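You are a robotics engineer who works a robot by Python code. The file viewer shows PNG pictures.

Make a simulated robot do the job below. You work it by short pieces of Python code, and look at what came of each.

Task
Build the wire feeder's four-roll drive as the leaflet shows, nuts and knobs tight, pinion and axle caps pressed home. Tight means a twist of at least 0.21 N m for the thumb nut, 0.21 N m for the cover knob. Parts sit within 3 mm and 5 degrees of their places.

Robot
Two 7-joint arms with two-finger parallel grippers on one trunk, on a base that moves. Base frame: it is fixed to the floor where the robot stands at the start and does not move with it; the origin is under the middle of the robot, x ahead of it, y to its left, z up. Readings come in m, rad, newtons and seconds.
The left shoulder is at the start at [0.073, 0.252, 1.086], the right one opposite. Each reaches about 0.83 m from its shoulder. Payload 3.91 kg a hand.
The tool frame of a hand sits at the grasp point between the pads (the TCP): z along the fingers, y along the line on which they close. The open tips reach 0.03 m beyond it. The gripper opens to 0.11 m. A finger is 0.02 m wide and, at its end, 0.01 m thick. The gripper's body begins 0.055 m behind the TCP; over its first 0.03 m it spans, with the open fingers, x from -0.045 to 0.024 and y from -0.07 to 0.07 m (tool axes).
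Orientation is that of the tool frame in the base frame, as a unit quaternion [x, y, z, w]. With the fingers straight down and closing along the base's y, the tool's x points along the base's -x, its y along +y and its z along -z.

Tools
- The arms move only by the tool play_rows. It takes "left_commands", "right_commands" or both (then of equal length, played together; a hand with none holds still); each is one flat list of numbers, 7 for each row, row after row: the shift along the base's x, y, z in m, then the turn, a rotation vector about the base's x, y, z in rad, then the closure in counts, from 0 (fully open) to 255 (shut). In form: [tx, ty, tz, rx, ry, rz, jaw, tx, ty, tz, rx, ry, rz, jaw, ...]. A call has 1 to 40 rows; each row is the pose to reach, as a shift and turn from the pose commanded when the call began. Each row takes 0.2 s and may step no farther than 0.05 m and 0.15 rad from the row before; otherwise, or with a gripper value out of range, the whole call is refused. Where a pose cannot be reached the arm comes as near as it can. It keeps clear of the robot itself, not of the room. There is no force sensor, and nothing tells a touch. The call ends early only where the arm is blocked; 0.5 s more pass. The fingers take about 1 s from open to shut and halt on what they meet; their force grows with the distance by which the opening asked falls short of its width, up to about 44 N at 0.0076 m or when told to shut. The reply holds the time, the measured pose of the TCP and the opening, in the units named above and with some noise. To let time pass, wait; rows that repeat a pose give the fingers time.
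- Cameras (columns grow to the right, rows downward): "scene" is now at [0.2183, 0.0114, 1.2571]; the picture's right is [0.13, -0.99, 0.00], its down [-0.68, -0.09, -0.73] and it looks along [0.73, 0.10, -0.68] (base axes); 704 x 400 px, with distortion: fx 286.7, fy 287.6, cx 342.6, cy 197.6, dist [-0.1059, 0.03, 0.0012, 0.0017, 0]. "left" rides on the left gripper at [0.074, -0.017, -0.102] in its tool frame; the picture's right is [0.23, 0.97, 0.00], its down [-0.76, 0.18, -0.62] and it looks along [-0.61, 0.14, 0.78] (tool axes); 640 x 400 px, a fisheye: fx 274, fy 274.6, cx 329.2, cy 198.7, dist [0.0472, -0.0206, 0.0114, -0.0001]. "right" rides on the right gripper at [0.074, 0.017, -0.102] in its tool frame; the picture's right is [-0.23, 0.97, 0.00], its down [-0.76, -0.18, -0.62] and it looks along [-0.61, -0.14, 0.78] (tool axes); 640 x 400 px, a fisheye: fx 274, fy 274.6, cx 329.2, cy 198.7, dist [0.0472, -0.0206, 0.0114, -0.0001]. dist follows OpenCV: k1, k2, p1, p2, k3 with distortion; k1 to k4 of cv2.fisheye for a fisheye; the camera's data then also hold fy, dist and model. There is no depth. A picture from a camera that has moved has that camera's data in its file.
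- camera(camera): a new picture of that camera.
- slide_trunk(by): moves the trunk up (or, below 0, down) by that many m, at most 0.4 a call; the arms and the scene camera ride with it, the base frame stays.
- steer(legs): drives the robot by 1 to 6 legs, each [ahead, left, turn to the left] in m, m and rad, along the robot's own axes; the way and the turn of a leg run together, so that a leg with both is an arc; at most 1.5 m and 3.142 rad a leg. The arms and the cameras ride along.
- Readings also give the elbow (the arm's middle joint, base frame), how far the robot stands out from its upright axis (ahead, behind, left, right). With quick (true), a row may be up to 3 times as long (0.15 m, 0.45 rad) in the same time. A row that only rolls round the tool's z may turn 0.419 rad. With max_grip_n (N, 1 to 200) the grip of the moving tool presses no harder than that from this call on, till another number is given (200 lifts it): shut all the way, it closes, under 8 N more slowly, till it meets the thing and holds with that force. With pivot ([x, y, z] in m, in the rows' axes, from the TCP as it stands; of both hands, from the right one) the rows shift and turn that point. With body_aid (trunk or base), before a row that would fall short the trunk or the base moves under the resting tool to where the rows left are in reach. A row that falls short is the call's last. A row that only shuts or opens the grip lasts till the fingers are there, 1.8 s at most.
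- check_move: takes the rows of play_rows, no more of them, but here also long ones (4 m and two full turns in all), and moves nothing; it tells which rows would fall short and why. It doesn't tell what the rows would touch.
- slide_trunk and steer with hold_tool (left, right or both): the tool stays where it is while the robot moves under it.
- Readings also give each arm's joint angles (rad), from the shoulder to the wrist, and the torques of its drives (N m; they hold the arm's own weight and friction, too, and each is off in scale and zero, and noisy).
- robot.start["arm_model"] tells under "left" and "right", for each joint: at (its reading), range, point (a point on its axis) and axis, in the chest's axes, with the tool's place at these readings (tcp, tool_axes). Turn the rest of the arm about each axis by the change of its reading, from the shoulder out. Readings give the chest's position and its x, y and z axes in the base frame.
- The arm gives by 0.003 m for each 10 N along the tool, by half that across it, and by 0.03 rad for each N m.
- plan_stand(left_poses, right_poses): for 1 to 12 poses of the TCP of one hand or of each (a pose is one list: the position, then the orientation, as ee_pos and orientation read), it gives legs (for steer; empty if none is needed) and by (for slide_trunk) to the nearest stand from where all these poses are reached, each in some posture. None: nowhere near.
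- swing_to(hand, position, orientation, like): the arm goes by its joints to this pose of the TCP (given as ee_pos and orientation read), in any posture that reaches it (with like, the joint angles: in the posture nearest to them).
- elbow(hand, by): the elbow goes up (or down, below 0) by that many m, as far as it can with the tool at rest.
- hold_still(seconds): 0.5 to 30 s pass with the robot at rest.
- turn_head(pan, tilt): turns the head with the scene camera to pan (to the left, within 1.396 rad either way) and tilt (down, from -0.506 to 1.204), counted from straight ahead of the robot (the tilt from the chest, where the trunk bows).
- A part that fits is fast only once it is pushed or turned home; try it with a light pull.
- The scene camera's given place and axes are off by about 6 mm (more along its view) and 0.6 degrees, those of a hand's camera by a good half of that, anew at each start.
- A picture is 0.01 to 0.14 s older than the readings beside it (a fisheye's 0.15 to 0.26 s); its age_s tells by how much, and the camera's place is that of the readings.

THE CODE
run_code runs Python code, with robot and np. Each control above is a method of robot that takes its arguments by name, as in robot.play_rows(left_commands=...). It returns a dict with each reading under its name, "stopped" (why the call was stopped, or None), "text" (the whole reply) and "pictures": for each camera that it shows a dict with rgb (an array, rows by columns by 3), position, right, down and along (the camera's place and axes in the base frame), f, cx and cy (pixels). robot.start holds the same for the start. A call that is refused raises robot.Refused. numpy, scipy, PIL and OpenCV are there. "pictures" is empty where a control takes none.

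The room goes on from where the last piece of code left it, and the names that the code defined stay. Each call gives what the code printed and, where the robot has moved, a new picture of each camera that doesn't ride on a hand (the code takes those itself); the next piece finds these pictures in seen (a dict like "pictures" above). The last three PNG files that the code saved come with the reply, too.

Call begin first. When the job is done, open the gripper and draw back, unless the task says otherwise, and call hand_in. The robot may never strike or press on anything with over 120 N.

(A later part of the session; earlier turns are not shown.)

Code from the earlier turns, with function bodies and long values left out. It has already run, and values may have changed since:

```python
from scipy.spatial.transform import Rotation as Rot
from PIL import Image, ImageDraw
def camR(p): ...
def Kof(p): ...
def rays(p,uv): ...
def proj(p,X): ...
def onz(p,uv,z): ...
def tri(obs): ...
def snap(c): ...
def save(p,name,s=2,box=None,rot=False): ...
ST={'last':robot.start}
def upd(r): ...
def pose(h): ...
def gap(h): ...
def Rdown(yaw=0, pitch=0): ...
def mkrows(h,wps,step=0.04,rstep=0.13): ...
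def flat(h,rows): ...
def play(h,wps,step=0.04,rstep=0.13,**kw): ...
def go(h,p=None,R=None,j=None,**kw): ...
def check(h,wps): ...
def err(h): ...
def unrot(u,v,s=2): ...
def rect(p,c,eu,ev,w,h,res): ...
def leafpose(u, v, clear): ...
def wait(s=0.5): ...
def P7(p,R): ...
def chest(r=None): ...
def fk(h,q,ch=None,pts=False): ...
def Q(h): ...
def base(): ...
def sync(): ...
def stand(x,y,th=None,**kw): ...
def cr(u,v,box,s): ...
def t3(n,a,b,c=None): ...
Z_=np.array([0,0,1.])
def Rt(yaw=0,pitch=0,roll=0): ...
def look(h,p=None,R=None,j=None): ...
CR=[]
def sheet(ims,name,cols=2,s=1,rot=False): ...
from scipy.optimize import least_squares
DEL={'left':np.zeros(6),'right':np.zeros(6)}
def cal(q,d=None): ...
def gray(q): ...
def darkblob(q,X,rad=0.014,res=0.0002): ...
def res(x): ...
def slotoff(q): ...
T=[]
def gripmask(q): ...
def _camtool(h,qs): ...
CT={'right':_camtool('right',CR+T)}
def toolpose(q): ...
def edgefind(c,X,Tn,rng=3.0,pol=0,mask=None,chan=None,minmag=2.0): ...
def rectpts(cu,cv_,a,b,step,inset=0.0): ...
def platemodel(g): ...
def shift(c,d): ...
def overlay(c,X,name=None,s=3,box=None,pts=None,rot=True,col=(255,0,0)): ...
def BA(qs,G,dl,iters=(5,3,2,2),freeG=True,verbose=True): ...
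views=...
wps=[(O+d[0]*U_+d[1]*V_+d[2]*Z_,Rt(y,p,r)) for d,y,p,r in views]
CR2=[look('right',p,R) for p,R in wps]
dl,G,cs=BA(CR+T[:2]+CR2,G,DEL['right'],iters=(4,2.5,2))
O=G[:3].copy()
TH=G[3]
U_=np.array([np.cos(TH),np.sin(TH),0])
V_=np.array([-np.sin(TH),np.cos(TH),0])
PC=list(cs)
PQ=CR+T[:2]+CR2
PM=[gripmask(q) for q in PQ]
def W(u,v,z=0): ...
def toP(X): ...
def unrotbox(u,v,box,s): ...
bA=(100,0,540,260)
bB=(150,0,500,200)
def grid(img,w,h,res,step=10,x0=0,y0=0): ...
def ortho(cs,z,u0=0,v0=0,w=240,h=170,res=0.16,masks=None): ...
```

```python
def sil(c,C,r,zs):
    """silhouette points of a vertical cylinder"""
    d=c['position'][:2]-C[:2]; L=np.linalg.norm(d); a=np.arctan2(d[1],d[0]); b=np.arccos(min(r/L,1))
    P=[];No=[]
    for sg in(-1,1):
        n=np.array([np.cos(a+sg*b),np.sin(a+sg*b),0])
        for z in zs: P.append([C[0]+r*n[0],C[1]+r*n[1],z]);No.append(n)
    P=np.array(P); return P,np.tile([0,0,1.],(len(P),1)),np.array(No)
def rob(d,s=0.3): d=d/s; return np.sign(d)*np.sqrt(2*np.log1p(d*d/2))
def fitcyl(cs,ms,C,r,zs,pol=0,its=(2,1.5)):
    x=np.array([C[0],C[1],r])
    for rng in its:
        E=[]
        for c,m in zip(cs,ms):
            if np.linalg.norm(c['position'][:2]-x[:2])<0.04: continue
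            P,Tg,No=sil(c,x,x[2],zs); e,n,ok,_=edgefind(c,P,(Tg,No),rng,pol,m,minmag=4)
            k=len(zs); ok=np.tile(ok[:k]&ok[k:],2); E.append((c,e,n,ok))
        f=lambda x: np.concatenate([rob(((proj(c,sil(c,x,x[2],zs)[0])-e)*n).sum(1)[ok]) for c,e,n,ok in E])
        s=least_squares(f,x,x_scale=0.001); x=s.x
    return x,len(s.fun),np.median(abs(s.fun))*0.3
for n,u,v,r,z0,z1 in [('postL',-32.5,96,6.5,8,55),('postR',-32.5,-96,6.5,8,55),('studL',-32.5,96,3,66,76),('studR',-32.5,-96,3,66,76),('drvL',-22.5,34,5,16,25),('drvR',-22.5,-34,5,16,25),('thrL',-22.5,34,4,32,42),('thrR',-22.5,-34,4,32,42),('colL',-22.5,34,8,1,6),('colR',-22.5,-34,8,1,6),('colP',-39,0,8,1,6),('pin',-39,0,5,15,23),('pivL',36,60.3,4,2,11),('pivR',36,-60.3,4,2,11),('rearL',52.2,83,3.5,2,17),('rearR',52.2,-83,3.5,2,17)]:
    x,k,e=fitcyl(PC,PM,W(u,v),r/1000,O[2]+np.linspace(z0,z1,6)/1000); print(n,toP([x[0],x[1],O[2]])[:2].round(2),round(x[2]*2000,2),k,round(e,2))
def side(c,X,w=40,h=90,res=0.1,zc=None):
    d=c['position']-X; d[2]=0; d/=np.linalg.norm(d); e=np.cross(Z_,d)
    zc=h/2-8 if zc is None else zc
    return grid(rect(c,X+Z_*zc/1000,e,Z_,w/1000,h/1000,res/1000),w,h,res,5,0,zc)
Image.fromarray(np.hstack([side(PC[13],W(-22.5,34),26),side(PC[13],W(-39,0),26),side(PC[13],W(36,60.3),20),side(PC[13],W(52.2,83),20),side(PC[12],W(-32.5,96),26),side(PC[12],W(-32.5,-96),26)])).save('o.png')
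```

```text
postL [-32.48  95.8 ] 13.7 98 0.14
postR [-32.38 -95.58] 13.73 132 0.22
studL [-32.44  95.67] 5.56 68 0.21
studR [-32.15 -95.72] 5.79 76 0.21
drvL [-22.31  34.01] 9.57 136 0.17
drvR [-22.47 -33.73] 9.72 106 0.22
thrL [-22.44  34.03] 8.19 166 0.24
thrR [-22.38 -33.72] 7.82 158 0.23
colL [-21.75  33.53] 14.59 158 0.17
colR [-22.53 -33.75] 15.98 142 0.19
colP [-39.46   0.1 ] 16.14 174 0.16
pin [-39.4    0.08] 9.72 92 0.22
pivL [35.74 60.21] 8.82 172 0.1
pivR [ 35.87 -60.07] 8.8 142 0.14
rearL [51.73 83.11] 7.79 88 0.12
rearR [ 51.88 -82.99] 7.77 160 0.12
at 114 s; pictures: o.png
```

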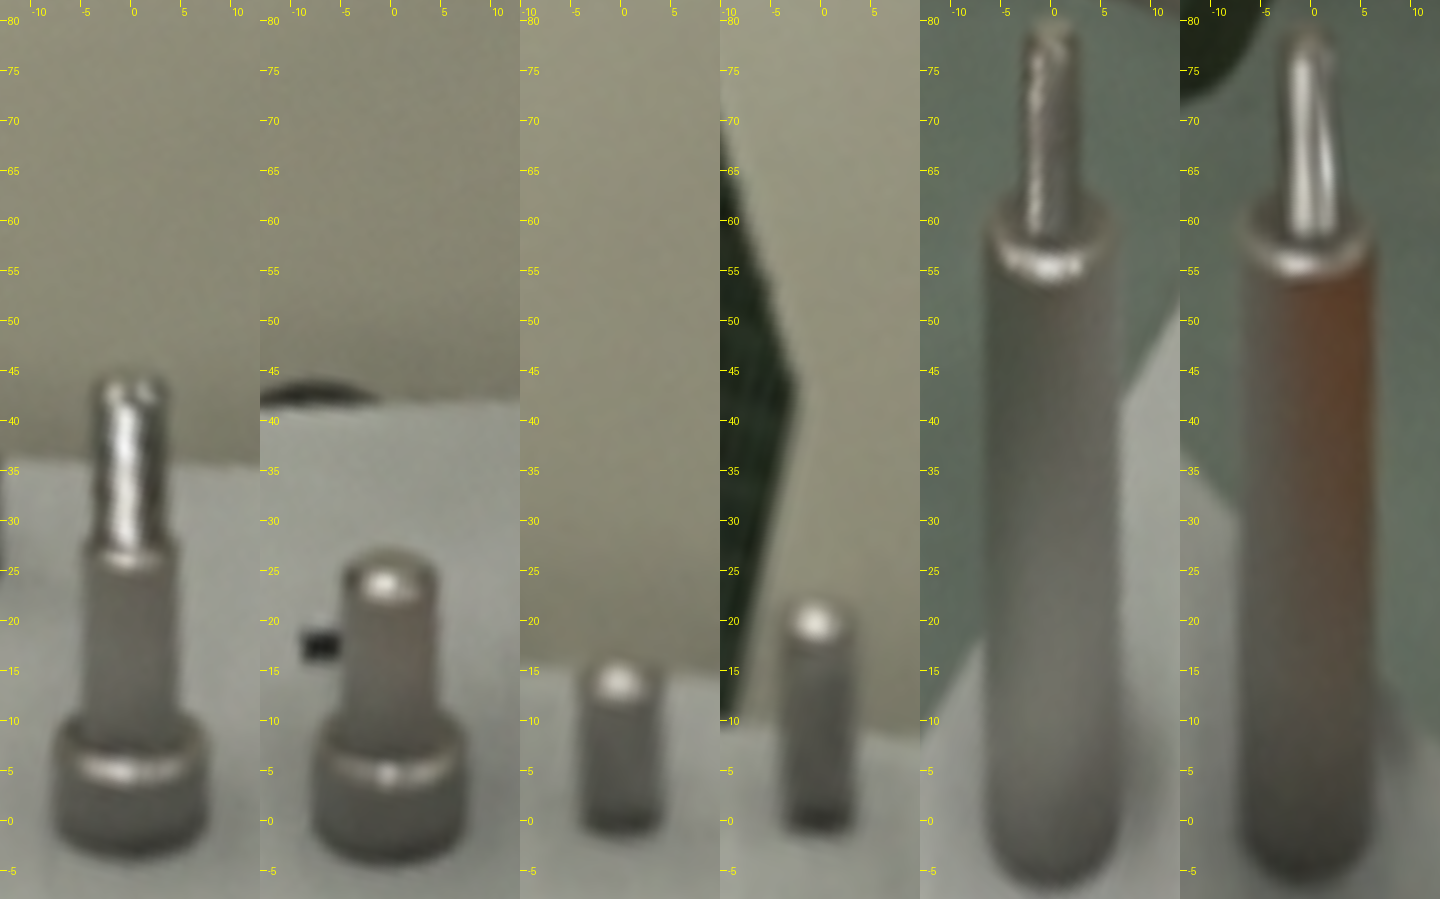

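```python
PIN=dict(postL=(-32.4,95.7),postR=(-32.4,-95.7),drvL=(-22.4,33.9),drvR=(-22.4,-33.85),pin=(-39.4,0.05),pivL=(35.8,60.15),pivR=(35.8,-60.15),rearL=(51.8,83.05),rearR=(51.8,-83.05),slotL=(-2.6,71.85),slotM=(-2.6,0.05),slotR=(-2.6,-71.8))
go('right',[0.62,-0.30,1.06],Rt(10))
upd(robot.turn_head(pan=-1.2,tilt=0.6)); a=snap('scene')
upd(robot.turn_head(pan=1.2,tilt=0.6)); b=snap('scene')
upd(robot.turn_head(pan=0,tilt=0.75))
sheet([b,a],'o')
```

```text
at 121 s; pictures: scene, o.png
```

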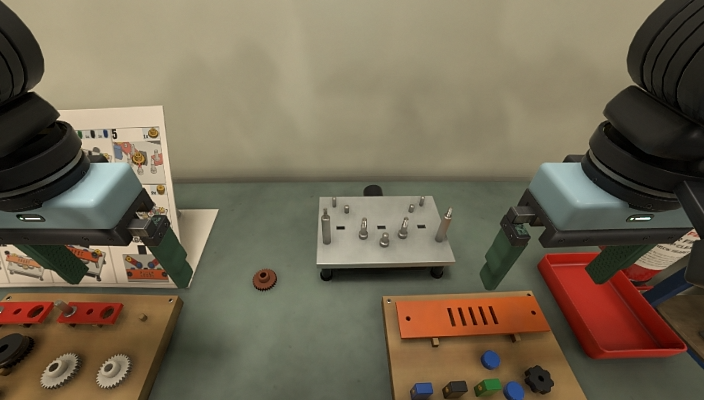

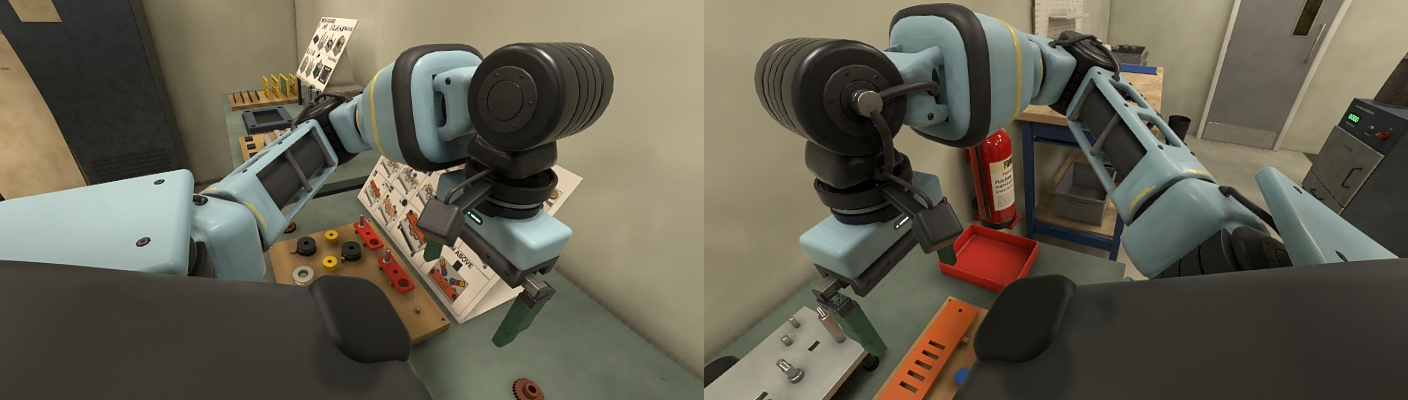

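```python
STAND_LP=(0.275,-0.31,0.05)
stand(*STAND_LP); print(ST['last']['text'])
views=[((-0.02,0,0.135),10,0,0),((-0.03,0.02,0.135),-25,0,0),((-0.02,0,0.135),-55,0,0),((-0.03,0.03,0.135),45,0,0),((-0.02,0,0.135),80,0,0),((-0.03,0,0.135),115,0,0),((-0.03,0,0.135),150,0,0),((-0.03,0.0,0.135),175,0,0),((-0.03,-0.0,0.14),100,20,0),((-0.03,0.06,0.14),100,-25,0),((-0.07,0,0.13),10,30,0),((-0.10,0,0.09),10,45,0),((-0.05,0.08,0.16),10,10,-30),((-0.03,-0.04,0.15),10,10,20),((-0.03,0,0.15),10,-15,0)]
wps=[(O+d[0]*U_+d[1]*V_+d[2]*Z_,Rt(y,p,r)) for d,y,p,r in views]
print(check('left',wps[:8])); print(check('left',wps[8:]))
```

```text
base [ 0.2715 -0.3141  0.047 ]
clock: 123.4
left_ee_pos: [0.6167, -0.0775, 1.0589]
left_orientation: [-0.024, 1.0, 0.001, 0.001]
left_finger_gap: 0.1101
left_joint angles: [2.07, 0.892, -1.052, 2.285, 1.92, -1.953, 1.459]
left_joint torques: [12.3, -0.32, 5.49, -2.16, -0.29, 0.06, -0.11]
left_elbow: [0.5442, 0.1989, 1.1287]
right_ee_pos: [0.6361, -0.5033, 1.0617]
right_orientation: [-0.034, 0.999, -0.001, 0.0]
right_finger_gap: 0.1099
right_joint angles: [2.548, 0.93, -1.59, 2.283, -1.122, 1.66, -1.791]
right_joint torques: [12.27, -3.28, 6.1, -2.09, -0.02, -0.08, -0.08]
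right_elbow: [0.5598, -0.8013, 1.2128]
trunk travel left (down, up): [-0.376, 0.139]
robot x, y, heading: [0.2715, -0.3141, 0.047]
stands out: [0.406, 0.299, 0.568, 0.566]
chest position: [0.3226, -0.311, 1.1212]
chest axes: [[0.8742, 0.0437, -0.4836], [-0.0493, 0.9988, 0.0011], [0.483, 0.0229, 0.8753]]
head pan, tilt: [0.0, 0.752]
left hand would fall short: row 21, 22, 23, 24 (row 21: joint 1, 7 at its end (1 is at the shoulder); short by 0.001 m and 0.175 rad; another posture of the arm reaches the last pose; with body_aid the robot looks for a place from which the rows are in reach)
every row is in reach
at 123 s; pictures: scene
```

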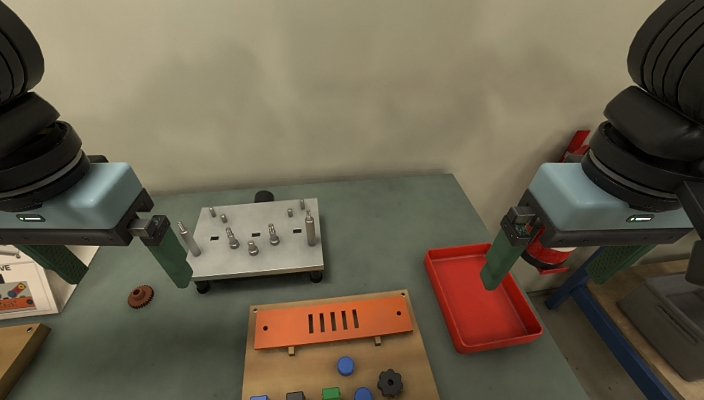

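```python
views=[((-0.02,0,0.135),10,0,0),((-0.03,0.03,0.135),45,0,0),((-0.02,0,0.135),75,0,0),((-0.03,0.02,0.135),-25,0,0),((-0.02,0,0.135),-55,0,0),((-0.03,0,0.135),-90,0,0),((-0.03,0,0.135),-130,0,0),((-0.03,0.0,0.135),-170,0,0),((-0.03,0.03,0.14),-80,20,0),((-0.05,0.11,0.14),-50,40,0),((-0.03,-0.05,0.145),-80,-20,0),((-0.07,0,0.13),10,30,0),((-0.10,0,0.09),10,45,0),((-0.05,0.08,0.165),10,10,-30),((-0.03,-0.04,0.15),10,10,20),((-0.03,0,0.15),10,-15,0)]
wps=[(O+d[0]*U_+d[1]*V_+d[2]*Z_,Rt(y,p,r)) for d,y,p,r in views]
a=check('left',wps[:8]); b=check('left',wps[8:]); print(a,b)
if a.startswith('every') and b.startswith('every'):
    CL=[look('left',p,R) for p,R in wps]
    go('left',O-0.1*U_+0.1*V_+0.16*Z_,Rt(10))
    CT['left']=_camtool('left',CL); print(CT['left'][0])
    c=cal(CL[0]); overlay(c,platemodel(G)[0],'o')
    print(slotoff(CL[0]))
```

```text
every row is in reach every row is in reach
[ 0.074  -0.017  -0.1005]
[[ 4.2946  5.3127]
 [ 4.1031  1.9205]
 [ 3.917  -0.9973]]
at 163 s; pictures: scene, o.png
```

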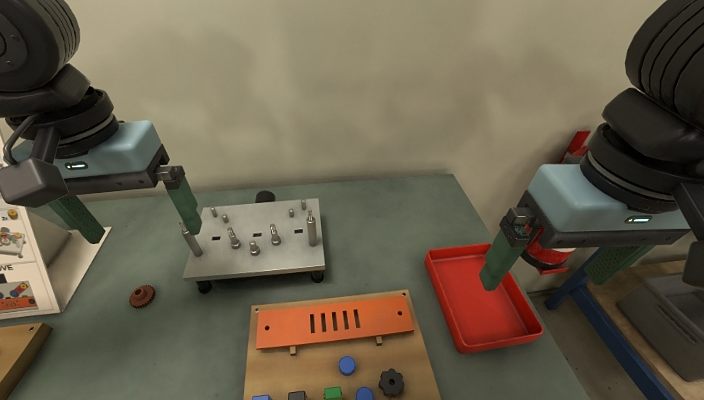

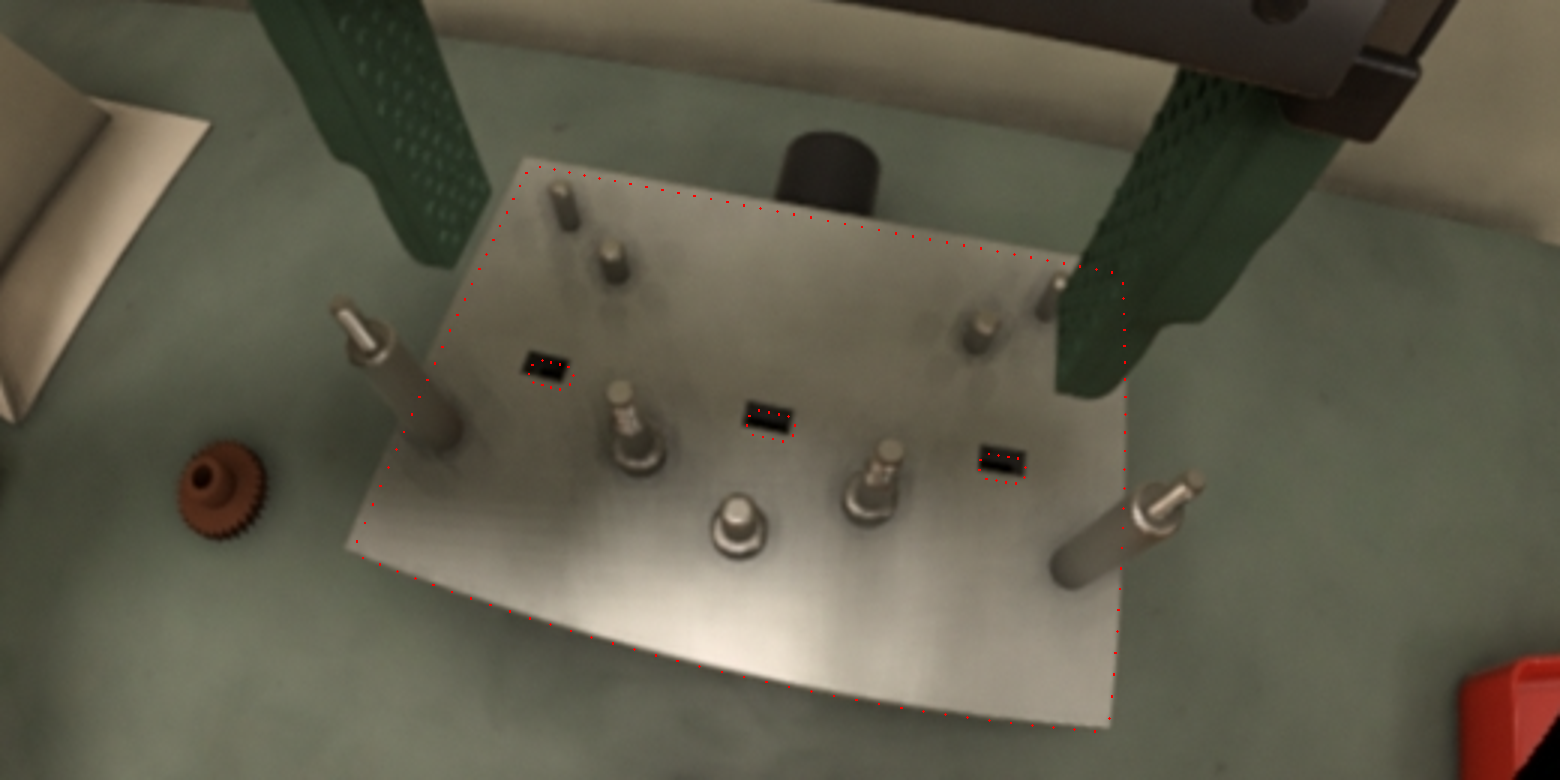

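```python
dlL,GL,csL=BA(CL,G,np.zeros(6),iters=(7,5,3,2,2))
print(G)
```

```text
0 89 0.08 [-0.3 -0.5 -0.5] [-0.01  0.01 -0.05]
1 98 0.05 [ 0.5 -0.  -0. ] [ 0.01 -0.03 -0.02]
2 111 0.08 [-0.3  0.  -0. ] [0.05 0.01 0.05]
3 93 0.11 [-1.1  0.  -0.6] [-0.02 -0.    0.06]
4 124 0.09 [-0.6  0.5  0.2] [ 0.06 -0.01 -0.02]
5 111 0.1 [-0.4 -0.2  0.7] [-0.03  0.01  0.06]
6 113 0.11 [ 0.9  0.8 -0.3] [ 0.05 -0.03  0.02]
7 98 0.11 [ 0.1 -0.4 -0.2] [0.07 0.03 0.04]
8 119 0.09 [-0.2 -0.6 -0.3] [ 0.02 -0.    0.03]
9 78 0.1 [ 0.1 -0.2 -0.4] [ 0.02 -0.    0.  ]
10 122 0.1 [ 0.2 -1.1 -0.8] [-0.02  0.02 -0.02]
11 101 0.1 [0.6 0.3 1.7] [ 0.    0.03 -0.07]
12 89 0.14 [ 0.5 -0.1 -0.9] [ 0.03 -0.03 -0.04]
13 93 0.07 [-0.3  0.4  0.2] [-0.03  0.06  0.01]
14 103 0.08 [-0.3  0.3  0.6] [ 0.09  0.03 -0.07]
15 55 0.07 [0.6 0.6 0.6] [ 0.03 -0.02 -0.01]
del [ 0.2106 -2.788   2.6582] [ 0.1306 -0.0683  0.2218] sd [0.2882 0.6836 1.5799] [0.0286 0.0656 0.0587]
G [ 0.7884 -0.1396  0.899   0.1679  0.1546  0.2235 -0.0026  0.0718 -0.0026 -0.0001 -0.0025 -0.0719  0.008   0.0141] 9.618285403362473 [0.3041 0.2266 0.6194]
[ 0.7892 -0.1401  0.8997  0.17    0.1546  0.2234 -0.0027  0.0719 -0.0026  0.0001 -0.0025 -0.0718  0.0083  0.0143]
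at 163 s; pictures: none, as the robot has not moved
```

```python
DEL['left']=dlL.copy()
STAND_LB=(0.06,0.0,0.10)
go('left',[0.64,-0.06,1.06],Rt(5))
stand(*STAND_LB)
views=[((0.50,0.33,1.0),10,0),((0.53,0.25,1.0),10,0),((0.47,0.40,1.0),10,0),((0.44,0.30,0.98),10,35),((0.50,0.32,1.0),-80,0),((0.50,0.36,0.98),-80,35),((0.45,0.26,1.0),-80,0),((0.46,0.25,1.0),65,0),((0.43,0.33,1.0),10,0)]
wps=[(np.array(p),Rt(y,pi)) for p,y,pi in views]
print(check('left',wps))
```

```text
base [0.0608 0.0015 0.098 ]
left hand would fall short: row 8, 9 (row 8: joint 4 at its end (1 is at the shoulder); short by 0.014 m and 0.087 rad; another posture of the arm reaches the last pose; with body_aid the robot looks for a place from which the rows are in reach)
at 168 s; pictures: scene
```

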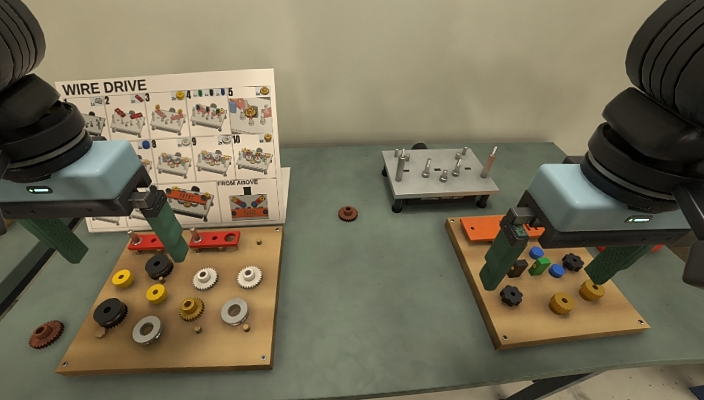

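```python
views=[((0.50,0.33,1.0),10,0),((0.54,0.25,1.0),10,0),((0.47,0.40,1.0),10,0),((0.52,0.30,0.98),10,30),((0.50,0.32,1.0),-80,0),((0.50,0.33,0.98),-80,35),((0.45,0.26,1.0),-80,0),((0.46,0.25,1.0),65,0),((0.45,0.30,1.0),10,0)]
wps=[(np.array(p),Rt(y,pi)) for p,y,pi in views]
a=check('left',wps); print(a)
if a.startswith('every'):
    BL_=[look('left',p,R) for p,R in wps]
    save(BL_[0],'r0',4,box=(140,0,520,230),rot=True); save(BL_[3],'r1',4,box=(140,0,520,230),rot=True); save(BL_[5],'r2',4,box=(140,0,520,230),rot=True)
```

```text
every row is in reach
at 190 s; pictures: scene, r0.png, r1.png, r2.png
```

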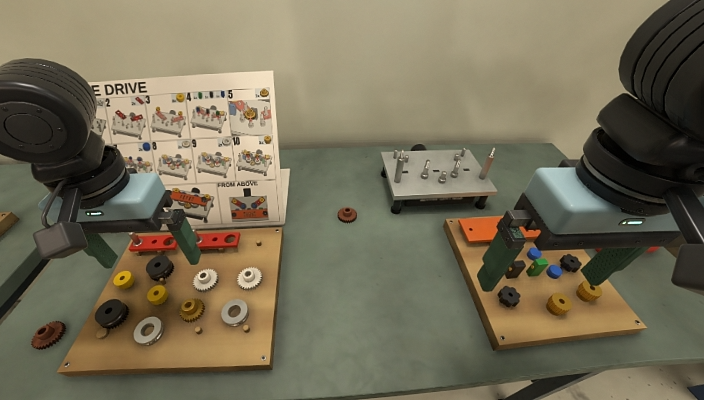

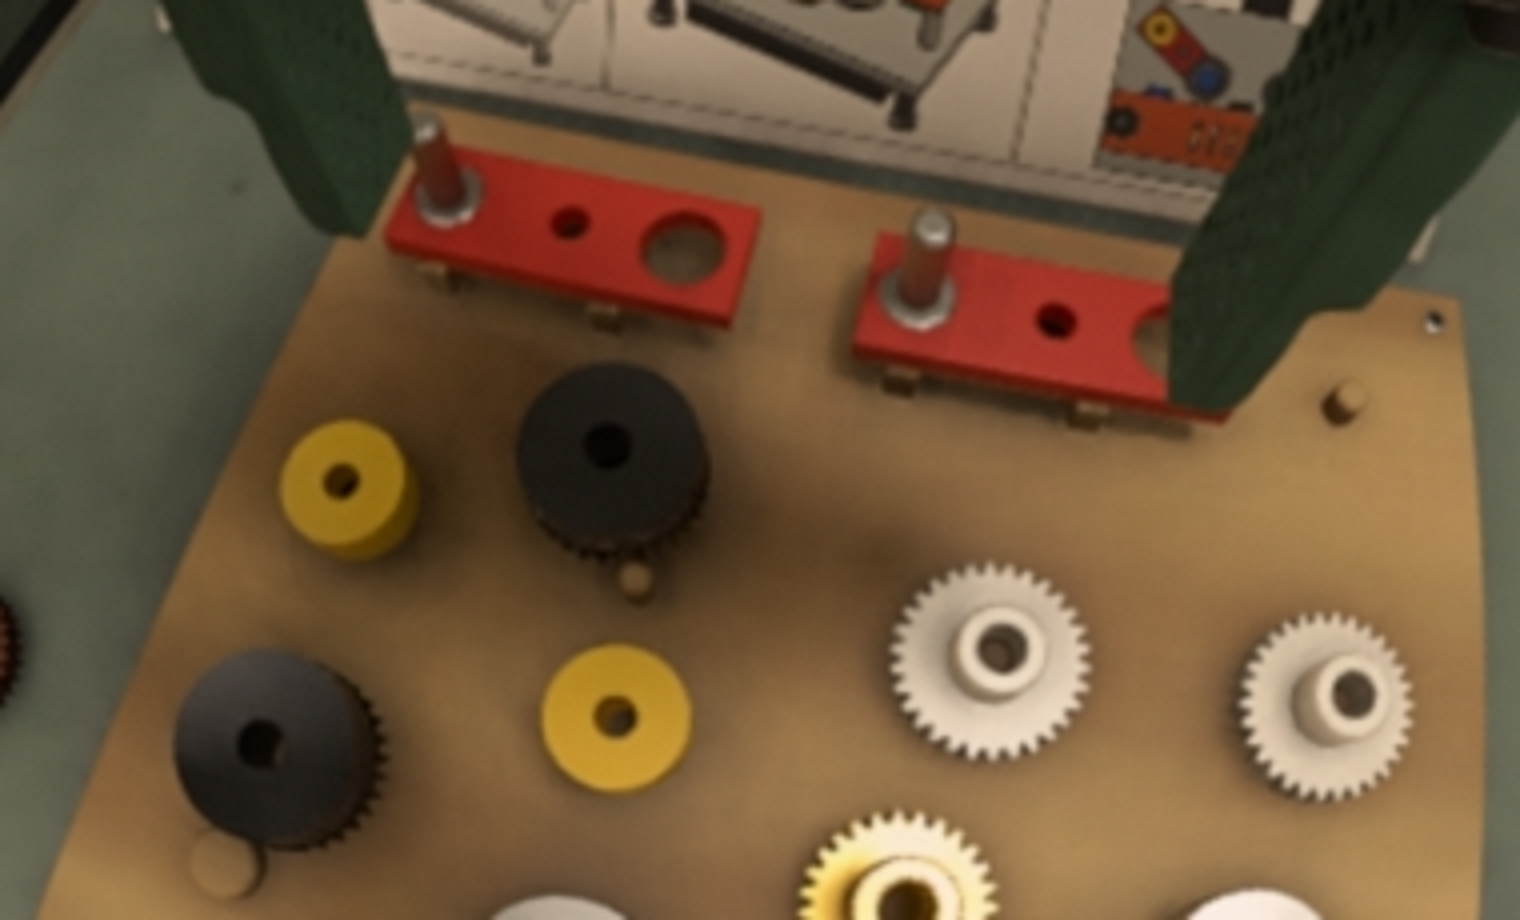

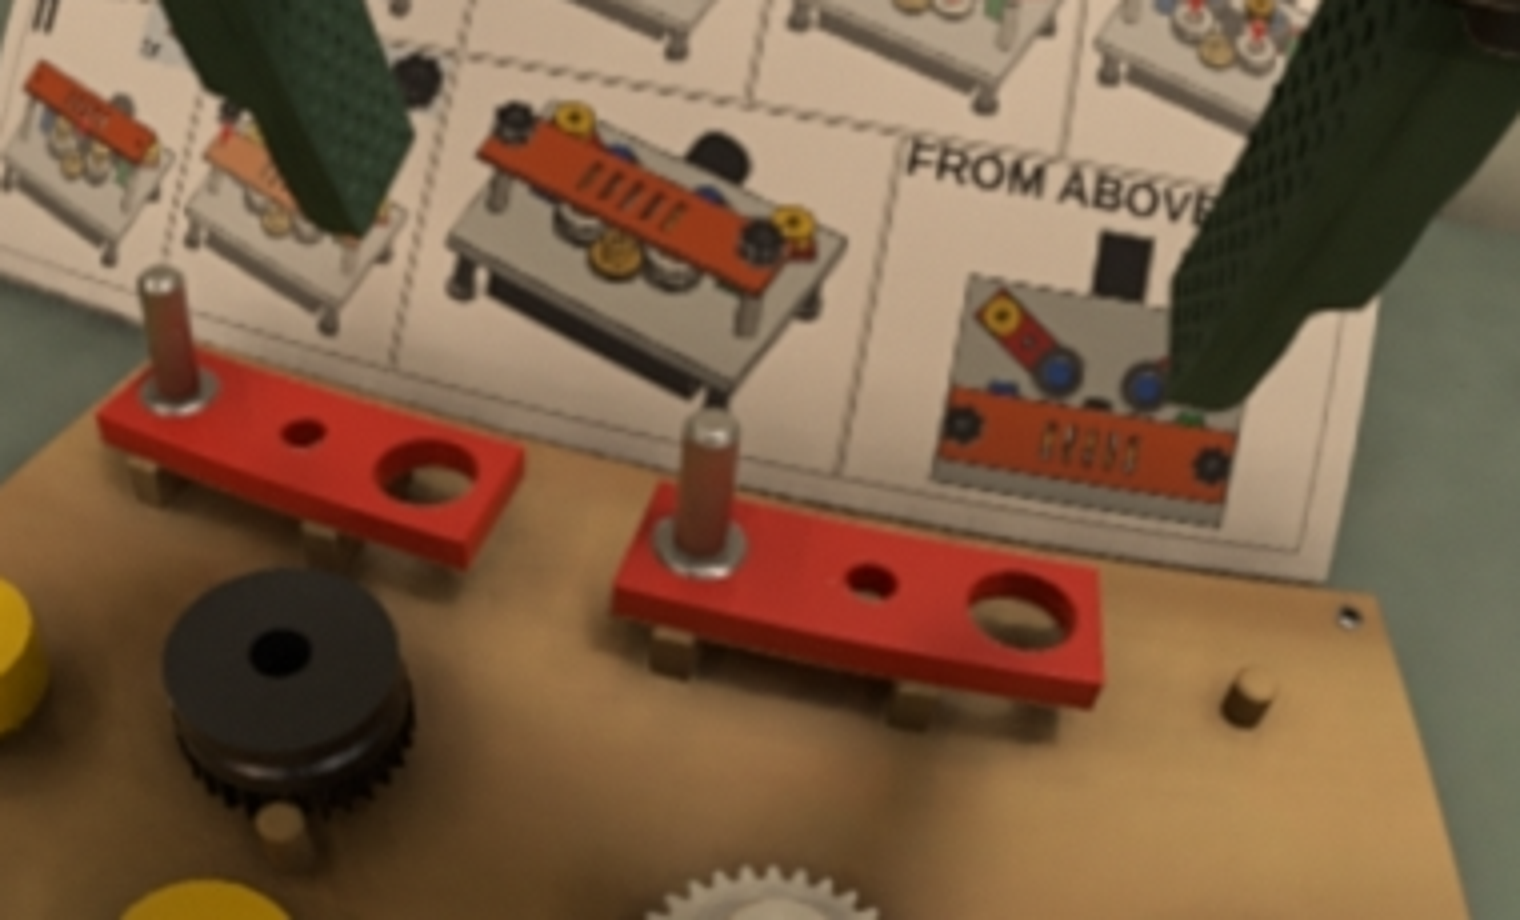

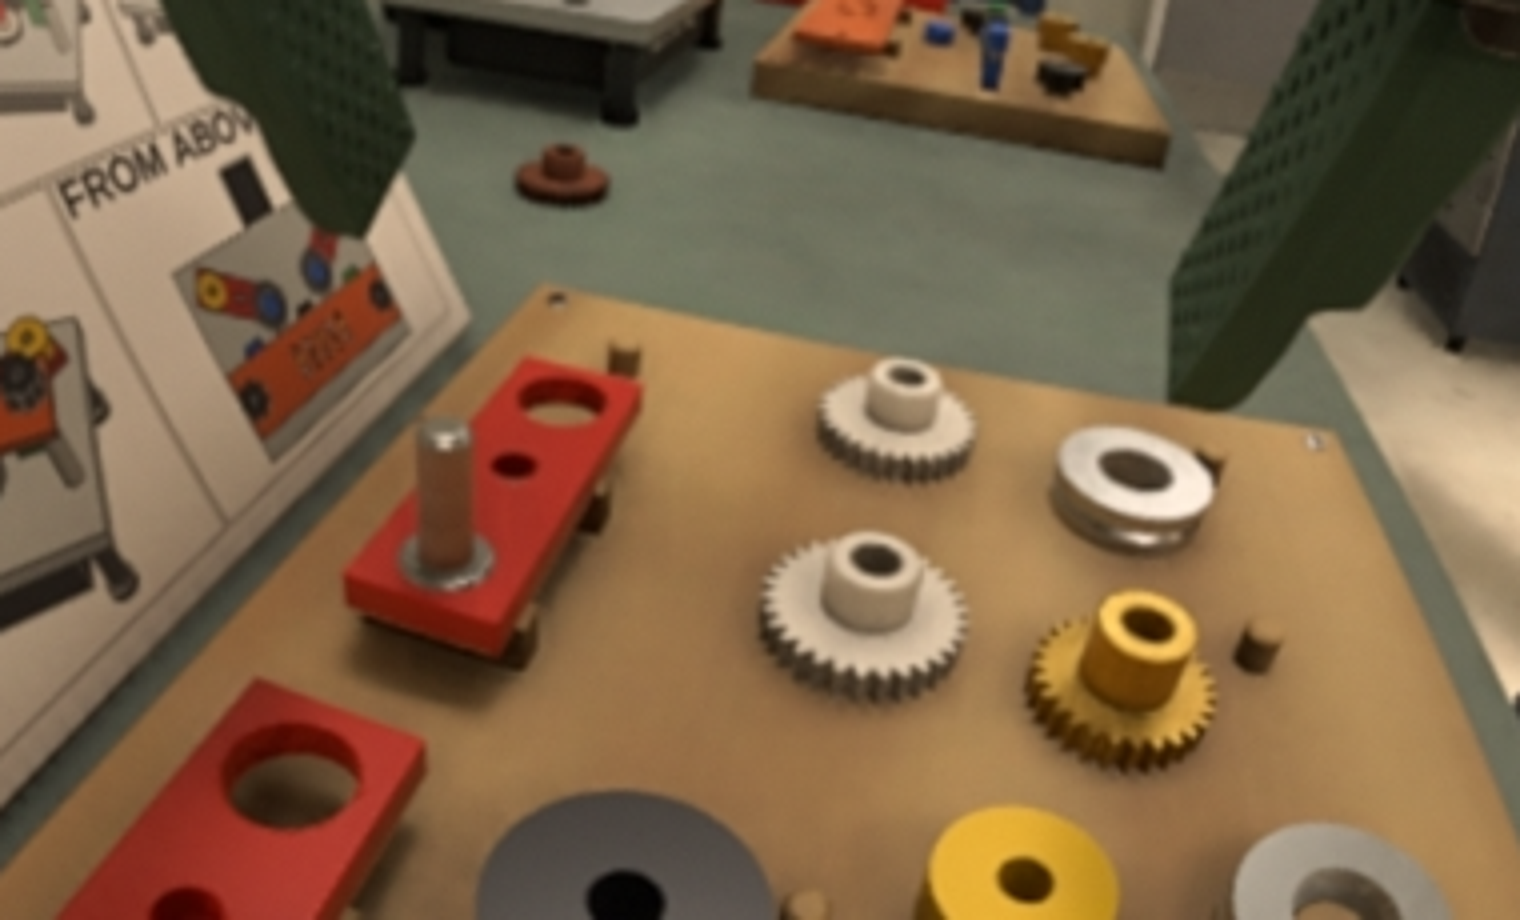

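```python
bC=(140,0,520,230); cB=[cal(q) for q in BL_]
def tt(n,**kw):
    X,e=tri([(cB[int(k[1:])],unrotbox(*v,bC,4)) for k,v in kw.items()]); print(n,X,np.abs(e).max()); return X
I={}
I['armBp']=tt('armB piv',v0=(1056,320),v3=(871,580),v5=(514,464))
I['armBh']=tt('armB big',v3=(1022,609),v5=(562,400))
I['armBa']=tt('armB axle top',v0=(934,228),v3=(712,424),v5=(445,430))
I['armAp']=tt('armA piv',v0=(570,222),v3=(303,432),v5=(187,908))
I['armAh']=tt('armA big',v0=(683,247),v3=(427,471),v5=(291,775))
I['armAa']=tt('armA axle top',v0=(428,130),v3=(160,278))
I['blkB']=tt('black B',v0=(607,445),v3=(279,652),v5=(624,900))
I['yelB']=tt('yel B',v0=(616,716),v5=(1026,879))
I['whA']=tt('white A',v0=(1003,648),v5=(876,559))
I['whB']=tt('white B',v0=(1354,692),v5=(907,375))
I['pinion']=tt('pinion',v0=(908,910),v5=(1150,622))
tt('screw',v0=(1434,320),v3=(1350,614),v5=(556,298))
tt('leaf corner',v3=(1328,578),v5=(470,318))
tt('peg',v0=(1350,394),v3=(1256,682),v5=(624,340))
def orthoW(c,X,w,h,res): return grid(rect(c,np.array(X),[0,-1,0],[1,0,0],w/1000,h/1000,res/1000),w,h,res,10,-X[1]*1000,X[0]*1000)
Image.fromarray(orthoW(cB[8],[0.47,0.30,0.895],330,260,0.25)).save('o.png')
```

```text
armB piv [0.5604 0.2835 0.8824] 1.2
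armB big [0.5642 0.2562 0.882 ] 0.6
armB axle top [0.555  0.315  0.9104] 1.2
armA piv [0.5416 0.3968 0.8825] 1.5
armA big [0.5464 0.3695 0.8815] 1.1
armA axle top [0.5364 0.428  0.9092] 1.4
black B [0.4952 0.3631 0.8821] 1.3
yel B [0.4455 0.3367 0.8825] 1.0
white A [0.4862 0.2731 0.882 ] 0.6
white B [0.4985 0.1994 0.8824] 0.9
pinion [0.4325 0.2732 0.8851] 0.7
screw [0.6094 0.1809 0.8626] 0.8
leaf corner [0.6436 0.1766 0.843 ] 0.1
peg [0.5731 0.2071 0.8718] 1.5
at 190 s; pictures: o.png
```

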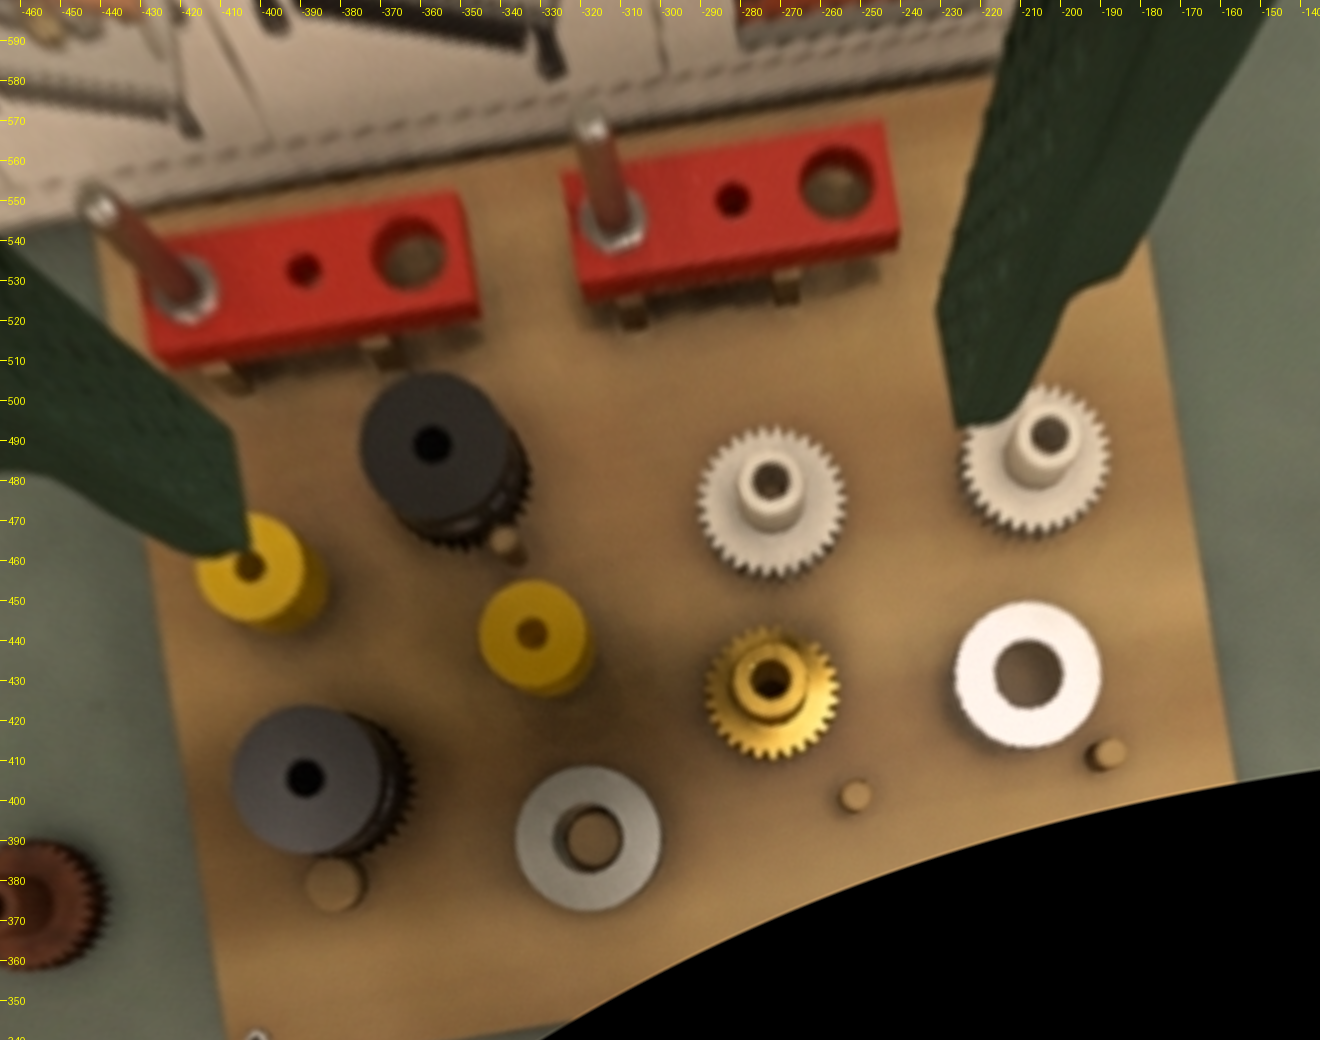

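```python
def circ(C,r,n=32,a0=0,a1=2*np.pi):
    a=np.linspace(a0,a1,n,endpoint=False); No=np.c_[np.cos(a),np.sin(a),0*a]; return np.array(C)+r*No,np.c_[-np.sin(a),np.cos(a),0*a],No
def circBA(cs,ms,items,its=(4,2.5,1.5),freecam=True):
    """items: name -> [x,y,z,[radii],[pols]]"""
    names=list(items); idx={};x=[]
    for n in names: idx[n]=len(x); x+=list(items[n][:3])+list(items[n][3])
    K=len(x); x=np.r_[x,np.zeros(6*len(cs))]; x0=x.copy()
    def model(x):
        P=[];Tg=[];No=[];pol=[];own=[]
        for n in names:
            i=idx[n]
            for k,pl in enumerate(items[n][4]):
                a=circ(x[i:i+3],x[i+3+k],16 if items[n][3][k]<0.007 else 32); P.append(a[0]);Tg.append(a[1]);No.append(a[2]);pol+=[pl]*len(a[0]);own+=[n]*len(a[0])
        return np.vstack(P),np.vstack(Tg),np.vstack(No),np.array(pol),np.array(own)
    cams=lambda x:[shift(c,x[K+6*i:K+6*i+6]) for i,c in enumerate(cs)]
    for rng in its:
        P,Tg,No,pol,own=model(x); E=[]
        for c,m in zip(cams(x),ms):
            e=np.zeros((len(P),2));nn=e.copy();ok=np.zeros(len(P),bool)
            for pl in set(pol):
                s_=pol==pl; e[s_],nn[s_],ok[s_],_=edgefind(c,P[s_],(Tg[s_],No[s_]),rng,pl,m,minmag=4)
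            E.append((e[ok],nn[ok],ok))
        def f(x):
            P=model(x)[0]
            return np.concatenate([rob(((proj(c,P[ok])-e)*n).sum(1)) for c,(e,n,ok) in zip(cams(x),E)]+[(x[K:].reshape(-1,6)/np.array([0.0007]*3+[0.0012]*3)*(1 if freecam else 100)).ravel(),(x[:K]-x0[:K])/0.005])
        x=least_squares(f,x,x_scale=0.001,max_nfev=12).x
    out={n:[*x[idx[n]:idx[n]+3],list(x[idx[n]+3:idx[n]+3+len(items[n][3])]),items[n][4]] for n in names}
    for n,v in out.items(): print(n,np.array(v[:3]),'d',(np.array(v[3])*2000).round(1))
    return out,cams(x),model(x)[0]
c8=cB[8]
def fromO(x,y,z): return onz(c8,proj(c8,[x/1000,y/1000,0.895])[0],z)
it={'armBp':[*I['armBp'],[0.0047],[1]],'armBh':[*I['armBh'],[0.0105],[0]],'armAp':[*I['armAp'],[0.0047],[1]],'armAh':[*I['armAh'],[0.0105],[0]],
'blkB':[*I['blkB'],[0.005,0.0195],[1,1]],'yelB':[*I['yelB'],[0.0042,0.0145],[1,0]],'whA':[*I['whA'],[0.005],[1]],'whB':[*I['whB'],[0.005],[1]],'pinion':[*I['pinion'],[0.005],[1]],
'yelA':[*fromO(458.5,402.5,0.8825),[0.0042,0.0145],[1,0]],'blkA':[*fromO(405.5,388.7,0.882),[0.005,0.0195],[1,1]],'rollA':[*fromO(390.7,318,0.874),[0.0095,0.02],[0,0]],'rollB':[*fromO(431.5,208,0.874),[0.0095,0.02],[0,0]]}
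mB=[gripmask(q) for q in BL_]
LBP,cB2,Pm=circBA(cB,mB,it)
overlay(cB2[8],Pm,'o',4,box=(140,0,520,230)); overlay(cB2[5],Pm,'o2',4,box=(140,0,520,230))
```

```text
armBp [0.5603 0.2836 0.8831] d [9.]
armBh [0.5649 0.256  0.8829] d [20.1]
armAp [0.5415 0.397  0.8833] d [9.1]
armAh [0.5461 0.3694 0.8831] d [20.1]
blkB [0.4953 0.3629 0.8832] d [10.  39.1]
yelB [0.4455 0.3367 0.8827] d [ 8.2 28.1]
whA [0.4861 0.2734 0.8826] d [9.9]
whB [0.4984 0.1995 0.8826] d [9.9]
pinion [0.4329 0.2734 0.885 ] d [10.5]
yelA [0.4631 0.4115 0.8828] d [ 8.1 28.1]
blkA [0.407  0.3964 0.8833] d [10.  39.3]
rollA [0.3917 0.3236 0.8753] d [19.3 39.5]
rollB [0.4367 0.2029 0.8752] d [19.  39.6]
at 190 s; pictures: o.png, o2.png
```

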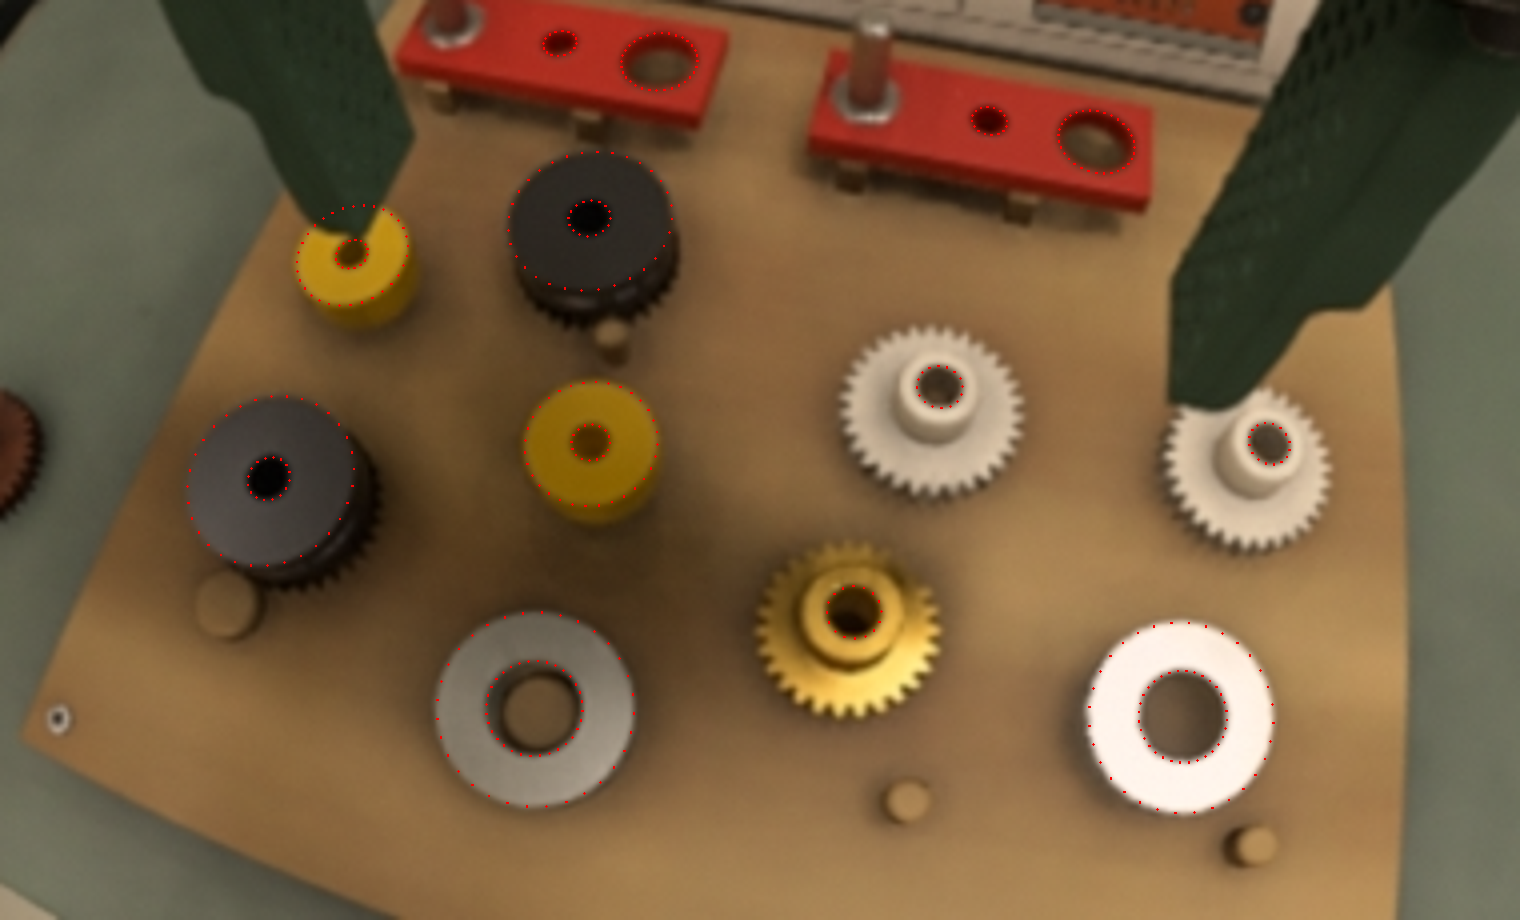

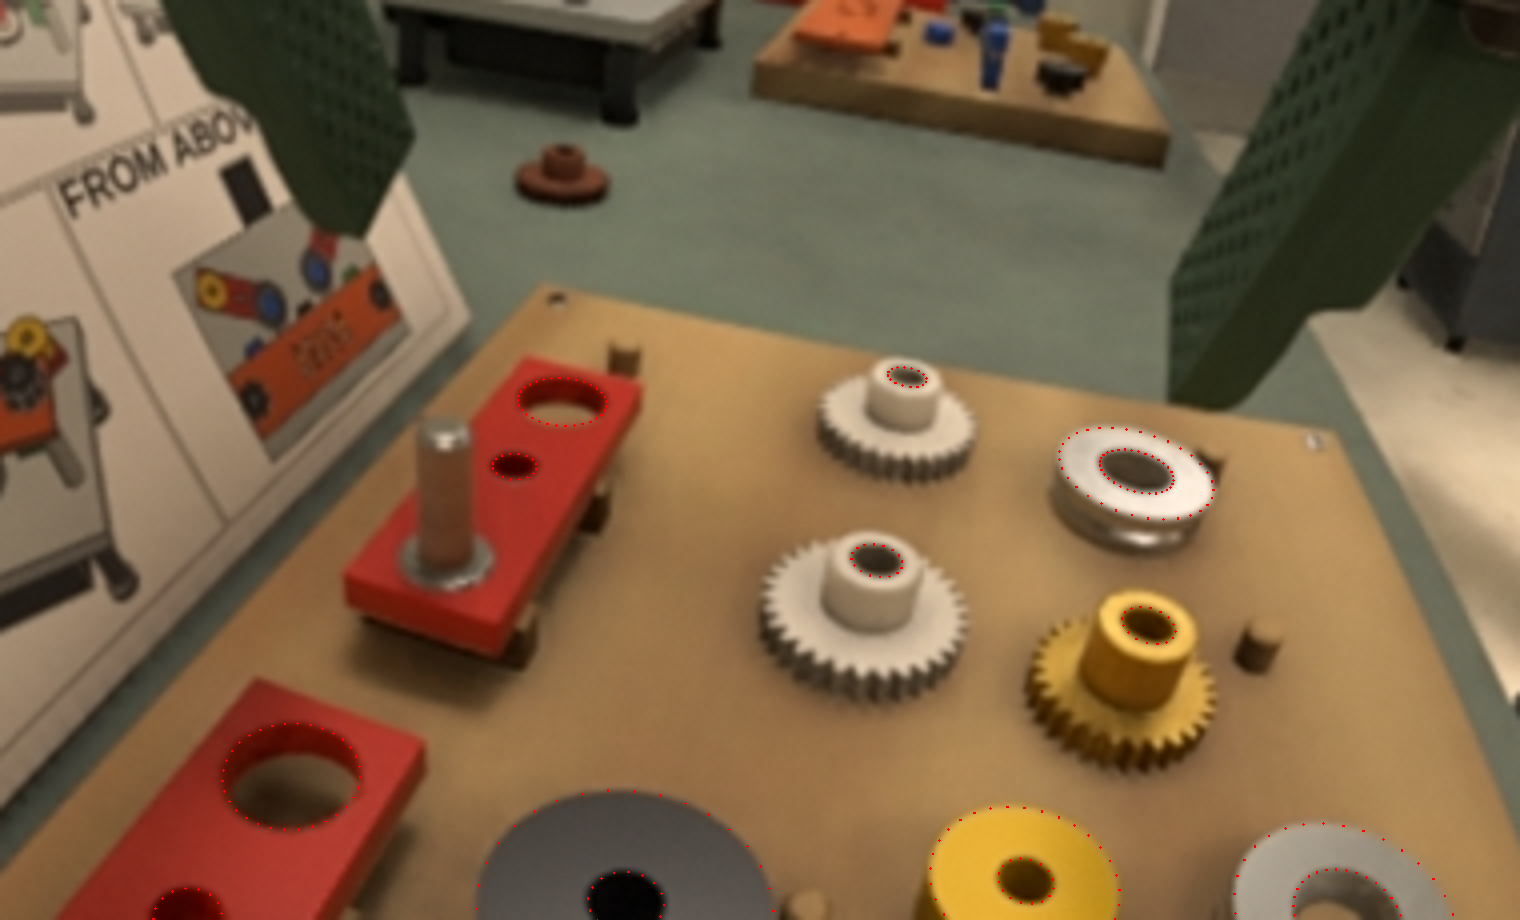

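```python
def tool_of(c):
    """tool pose from a calibrated camera"""
    h=c['hand']; d=DEL[h]; R=camR(c)@Rot.from_rotvec(d[3:6]).as_matrix().T; pos=c['position']-R@d[:3]
    t,Rc=CT[h]; Rt_=Rot.from_matrix(R)*Rc.inv(); return pos-Rt_.apply(t),Rt_
def intool(q):
    """the picture with its camera expressed in the tool frame"""
    h=q['hand']; t,Rc=CT[h]; o=dict(q); o['position']=t.copy(); o['right'],o['down'],o['along']=Rc.as_matrix().T; return cal(o)
def jaw(w): return float(np.clip(255*(1-w/0.110),0,255))
go('left',[0.45,0.10,1.0],Rt(10))
FQ=[]
for w in (0.07,0.04,0.02,0.0):
    q=look('left',j=jaw(w)); FQ.append(q); print(w,gap('left'))
ims=[]
for q in FQ:
    c=intool(q); g=q['gap']/2; t=np.linspace(0,1,11)
    X=[[sx*0.01,sy*g,0.03-0.08*a] for sx in(-1,1) for sy in(-1,1) for a in np.linspace(0,1,17)]+[[-0.01+0.02*a,sy*g,0.03] for sy in(-1,1) for a in t]+[[0.01,sy*(g+0.01*a),0.03] for sy in(-1,1) for a in t[::2]]
    c['rgb']=np.clip((c['rgb']/255.)**0.6*255,0,255).astype(np.uint8)
    ims.append(overlay(c,np.array(X),s=3,box=(200,100,460,260)))
sheet(ims,'o')
```

```text
0.07 0.0701
0.04 0.04
0.02 0.02
0.0 0.0
at 196 s; pictures: scene, o.png
```

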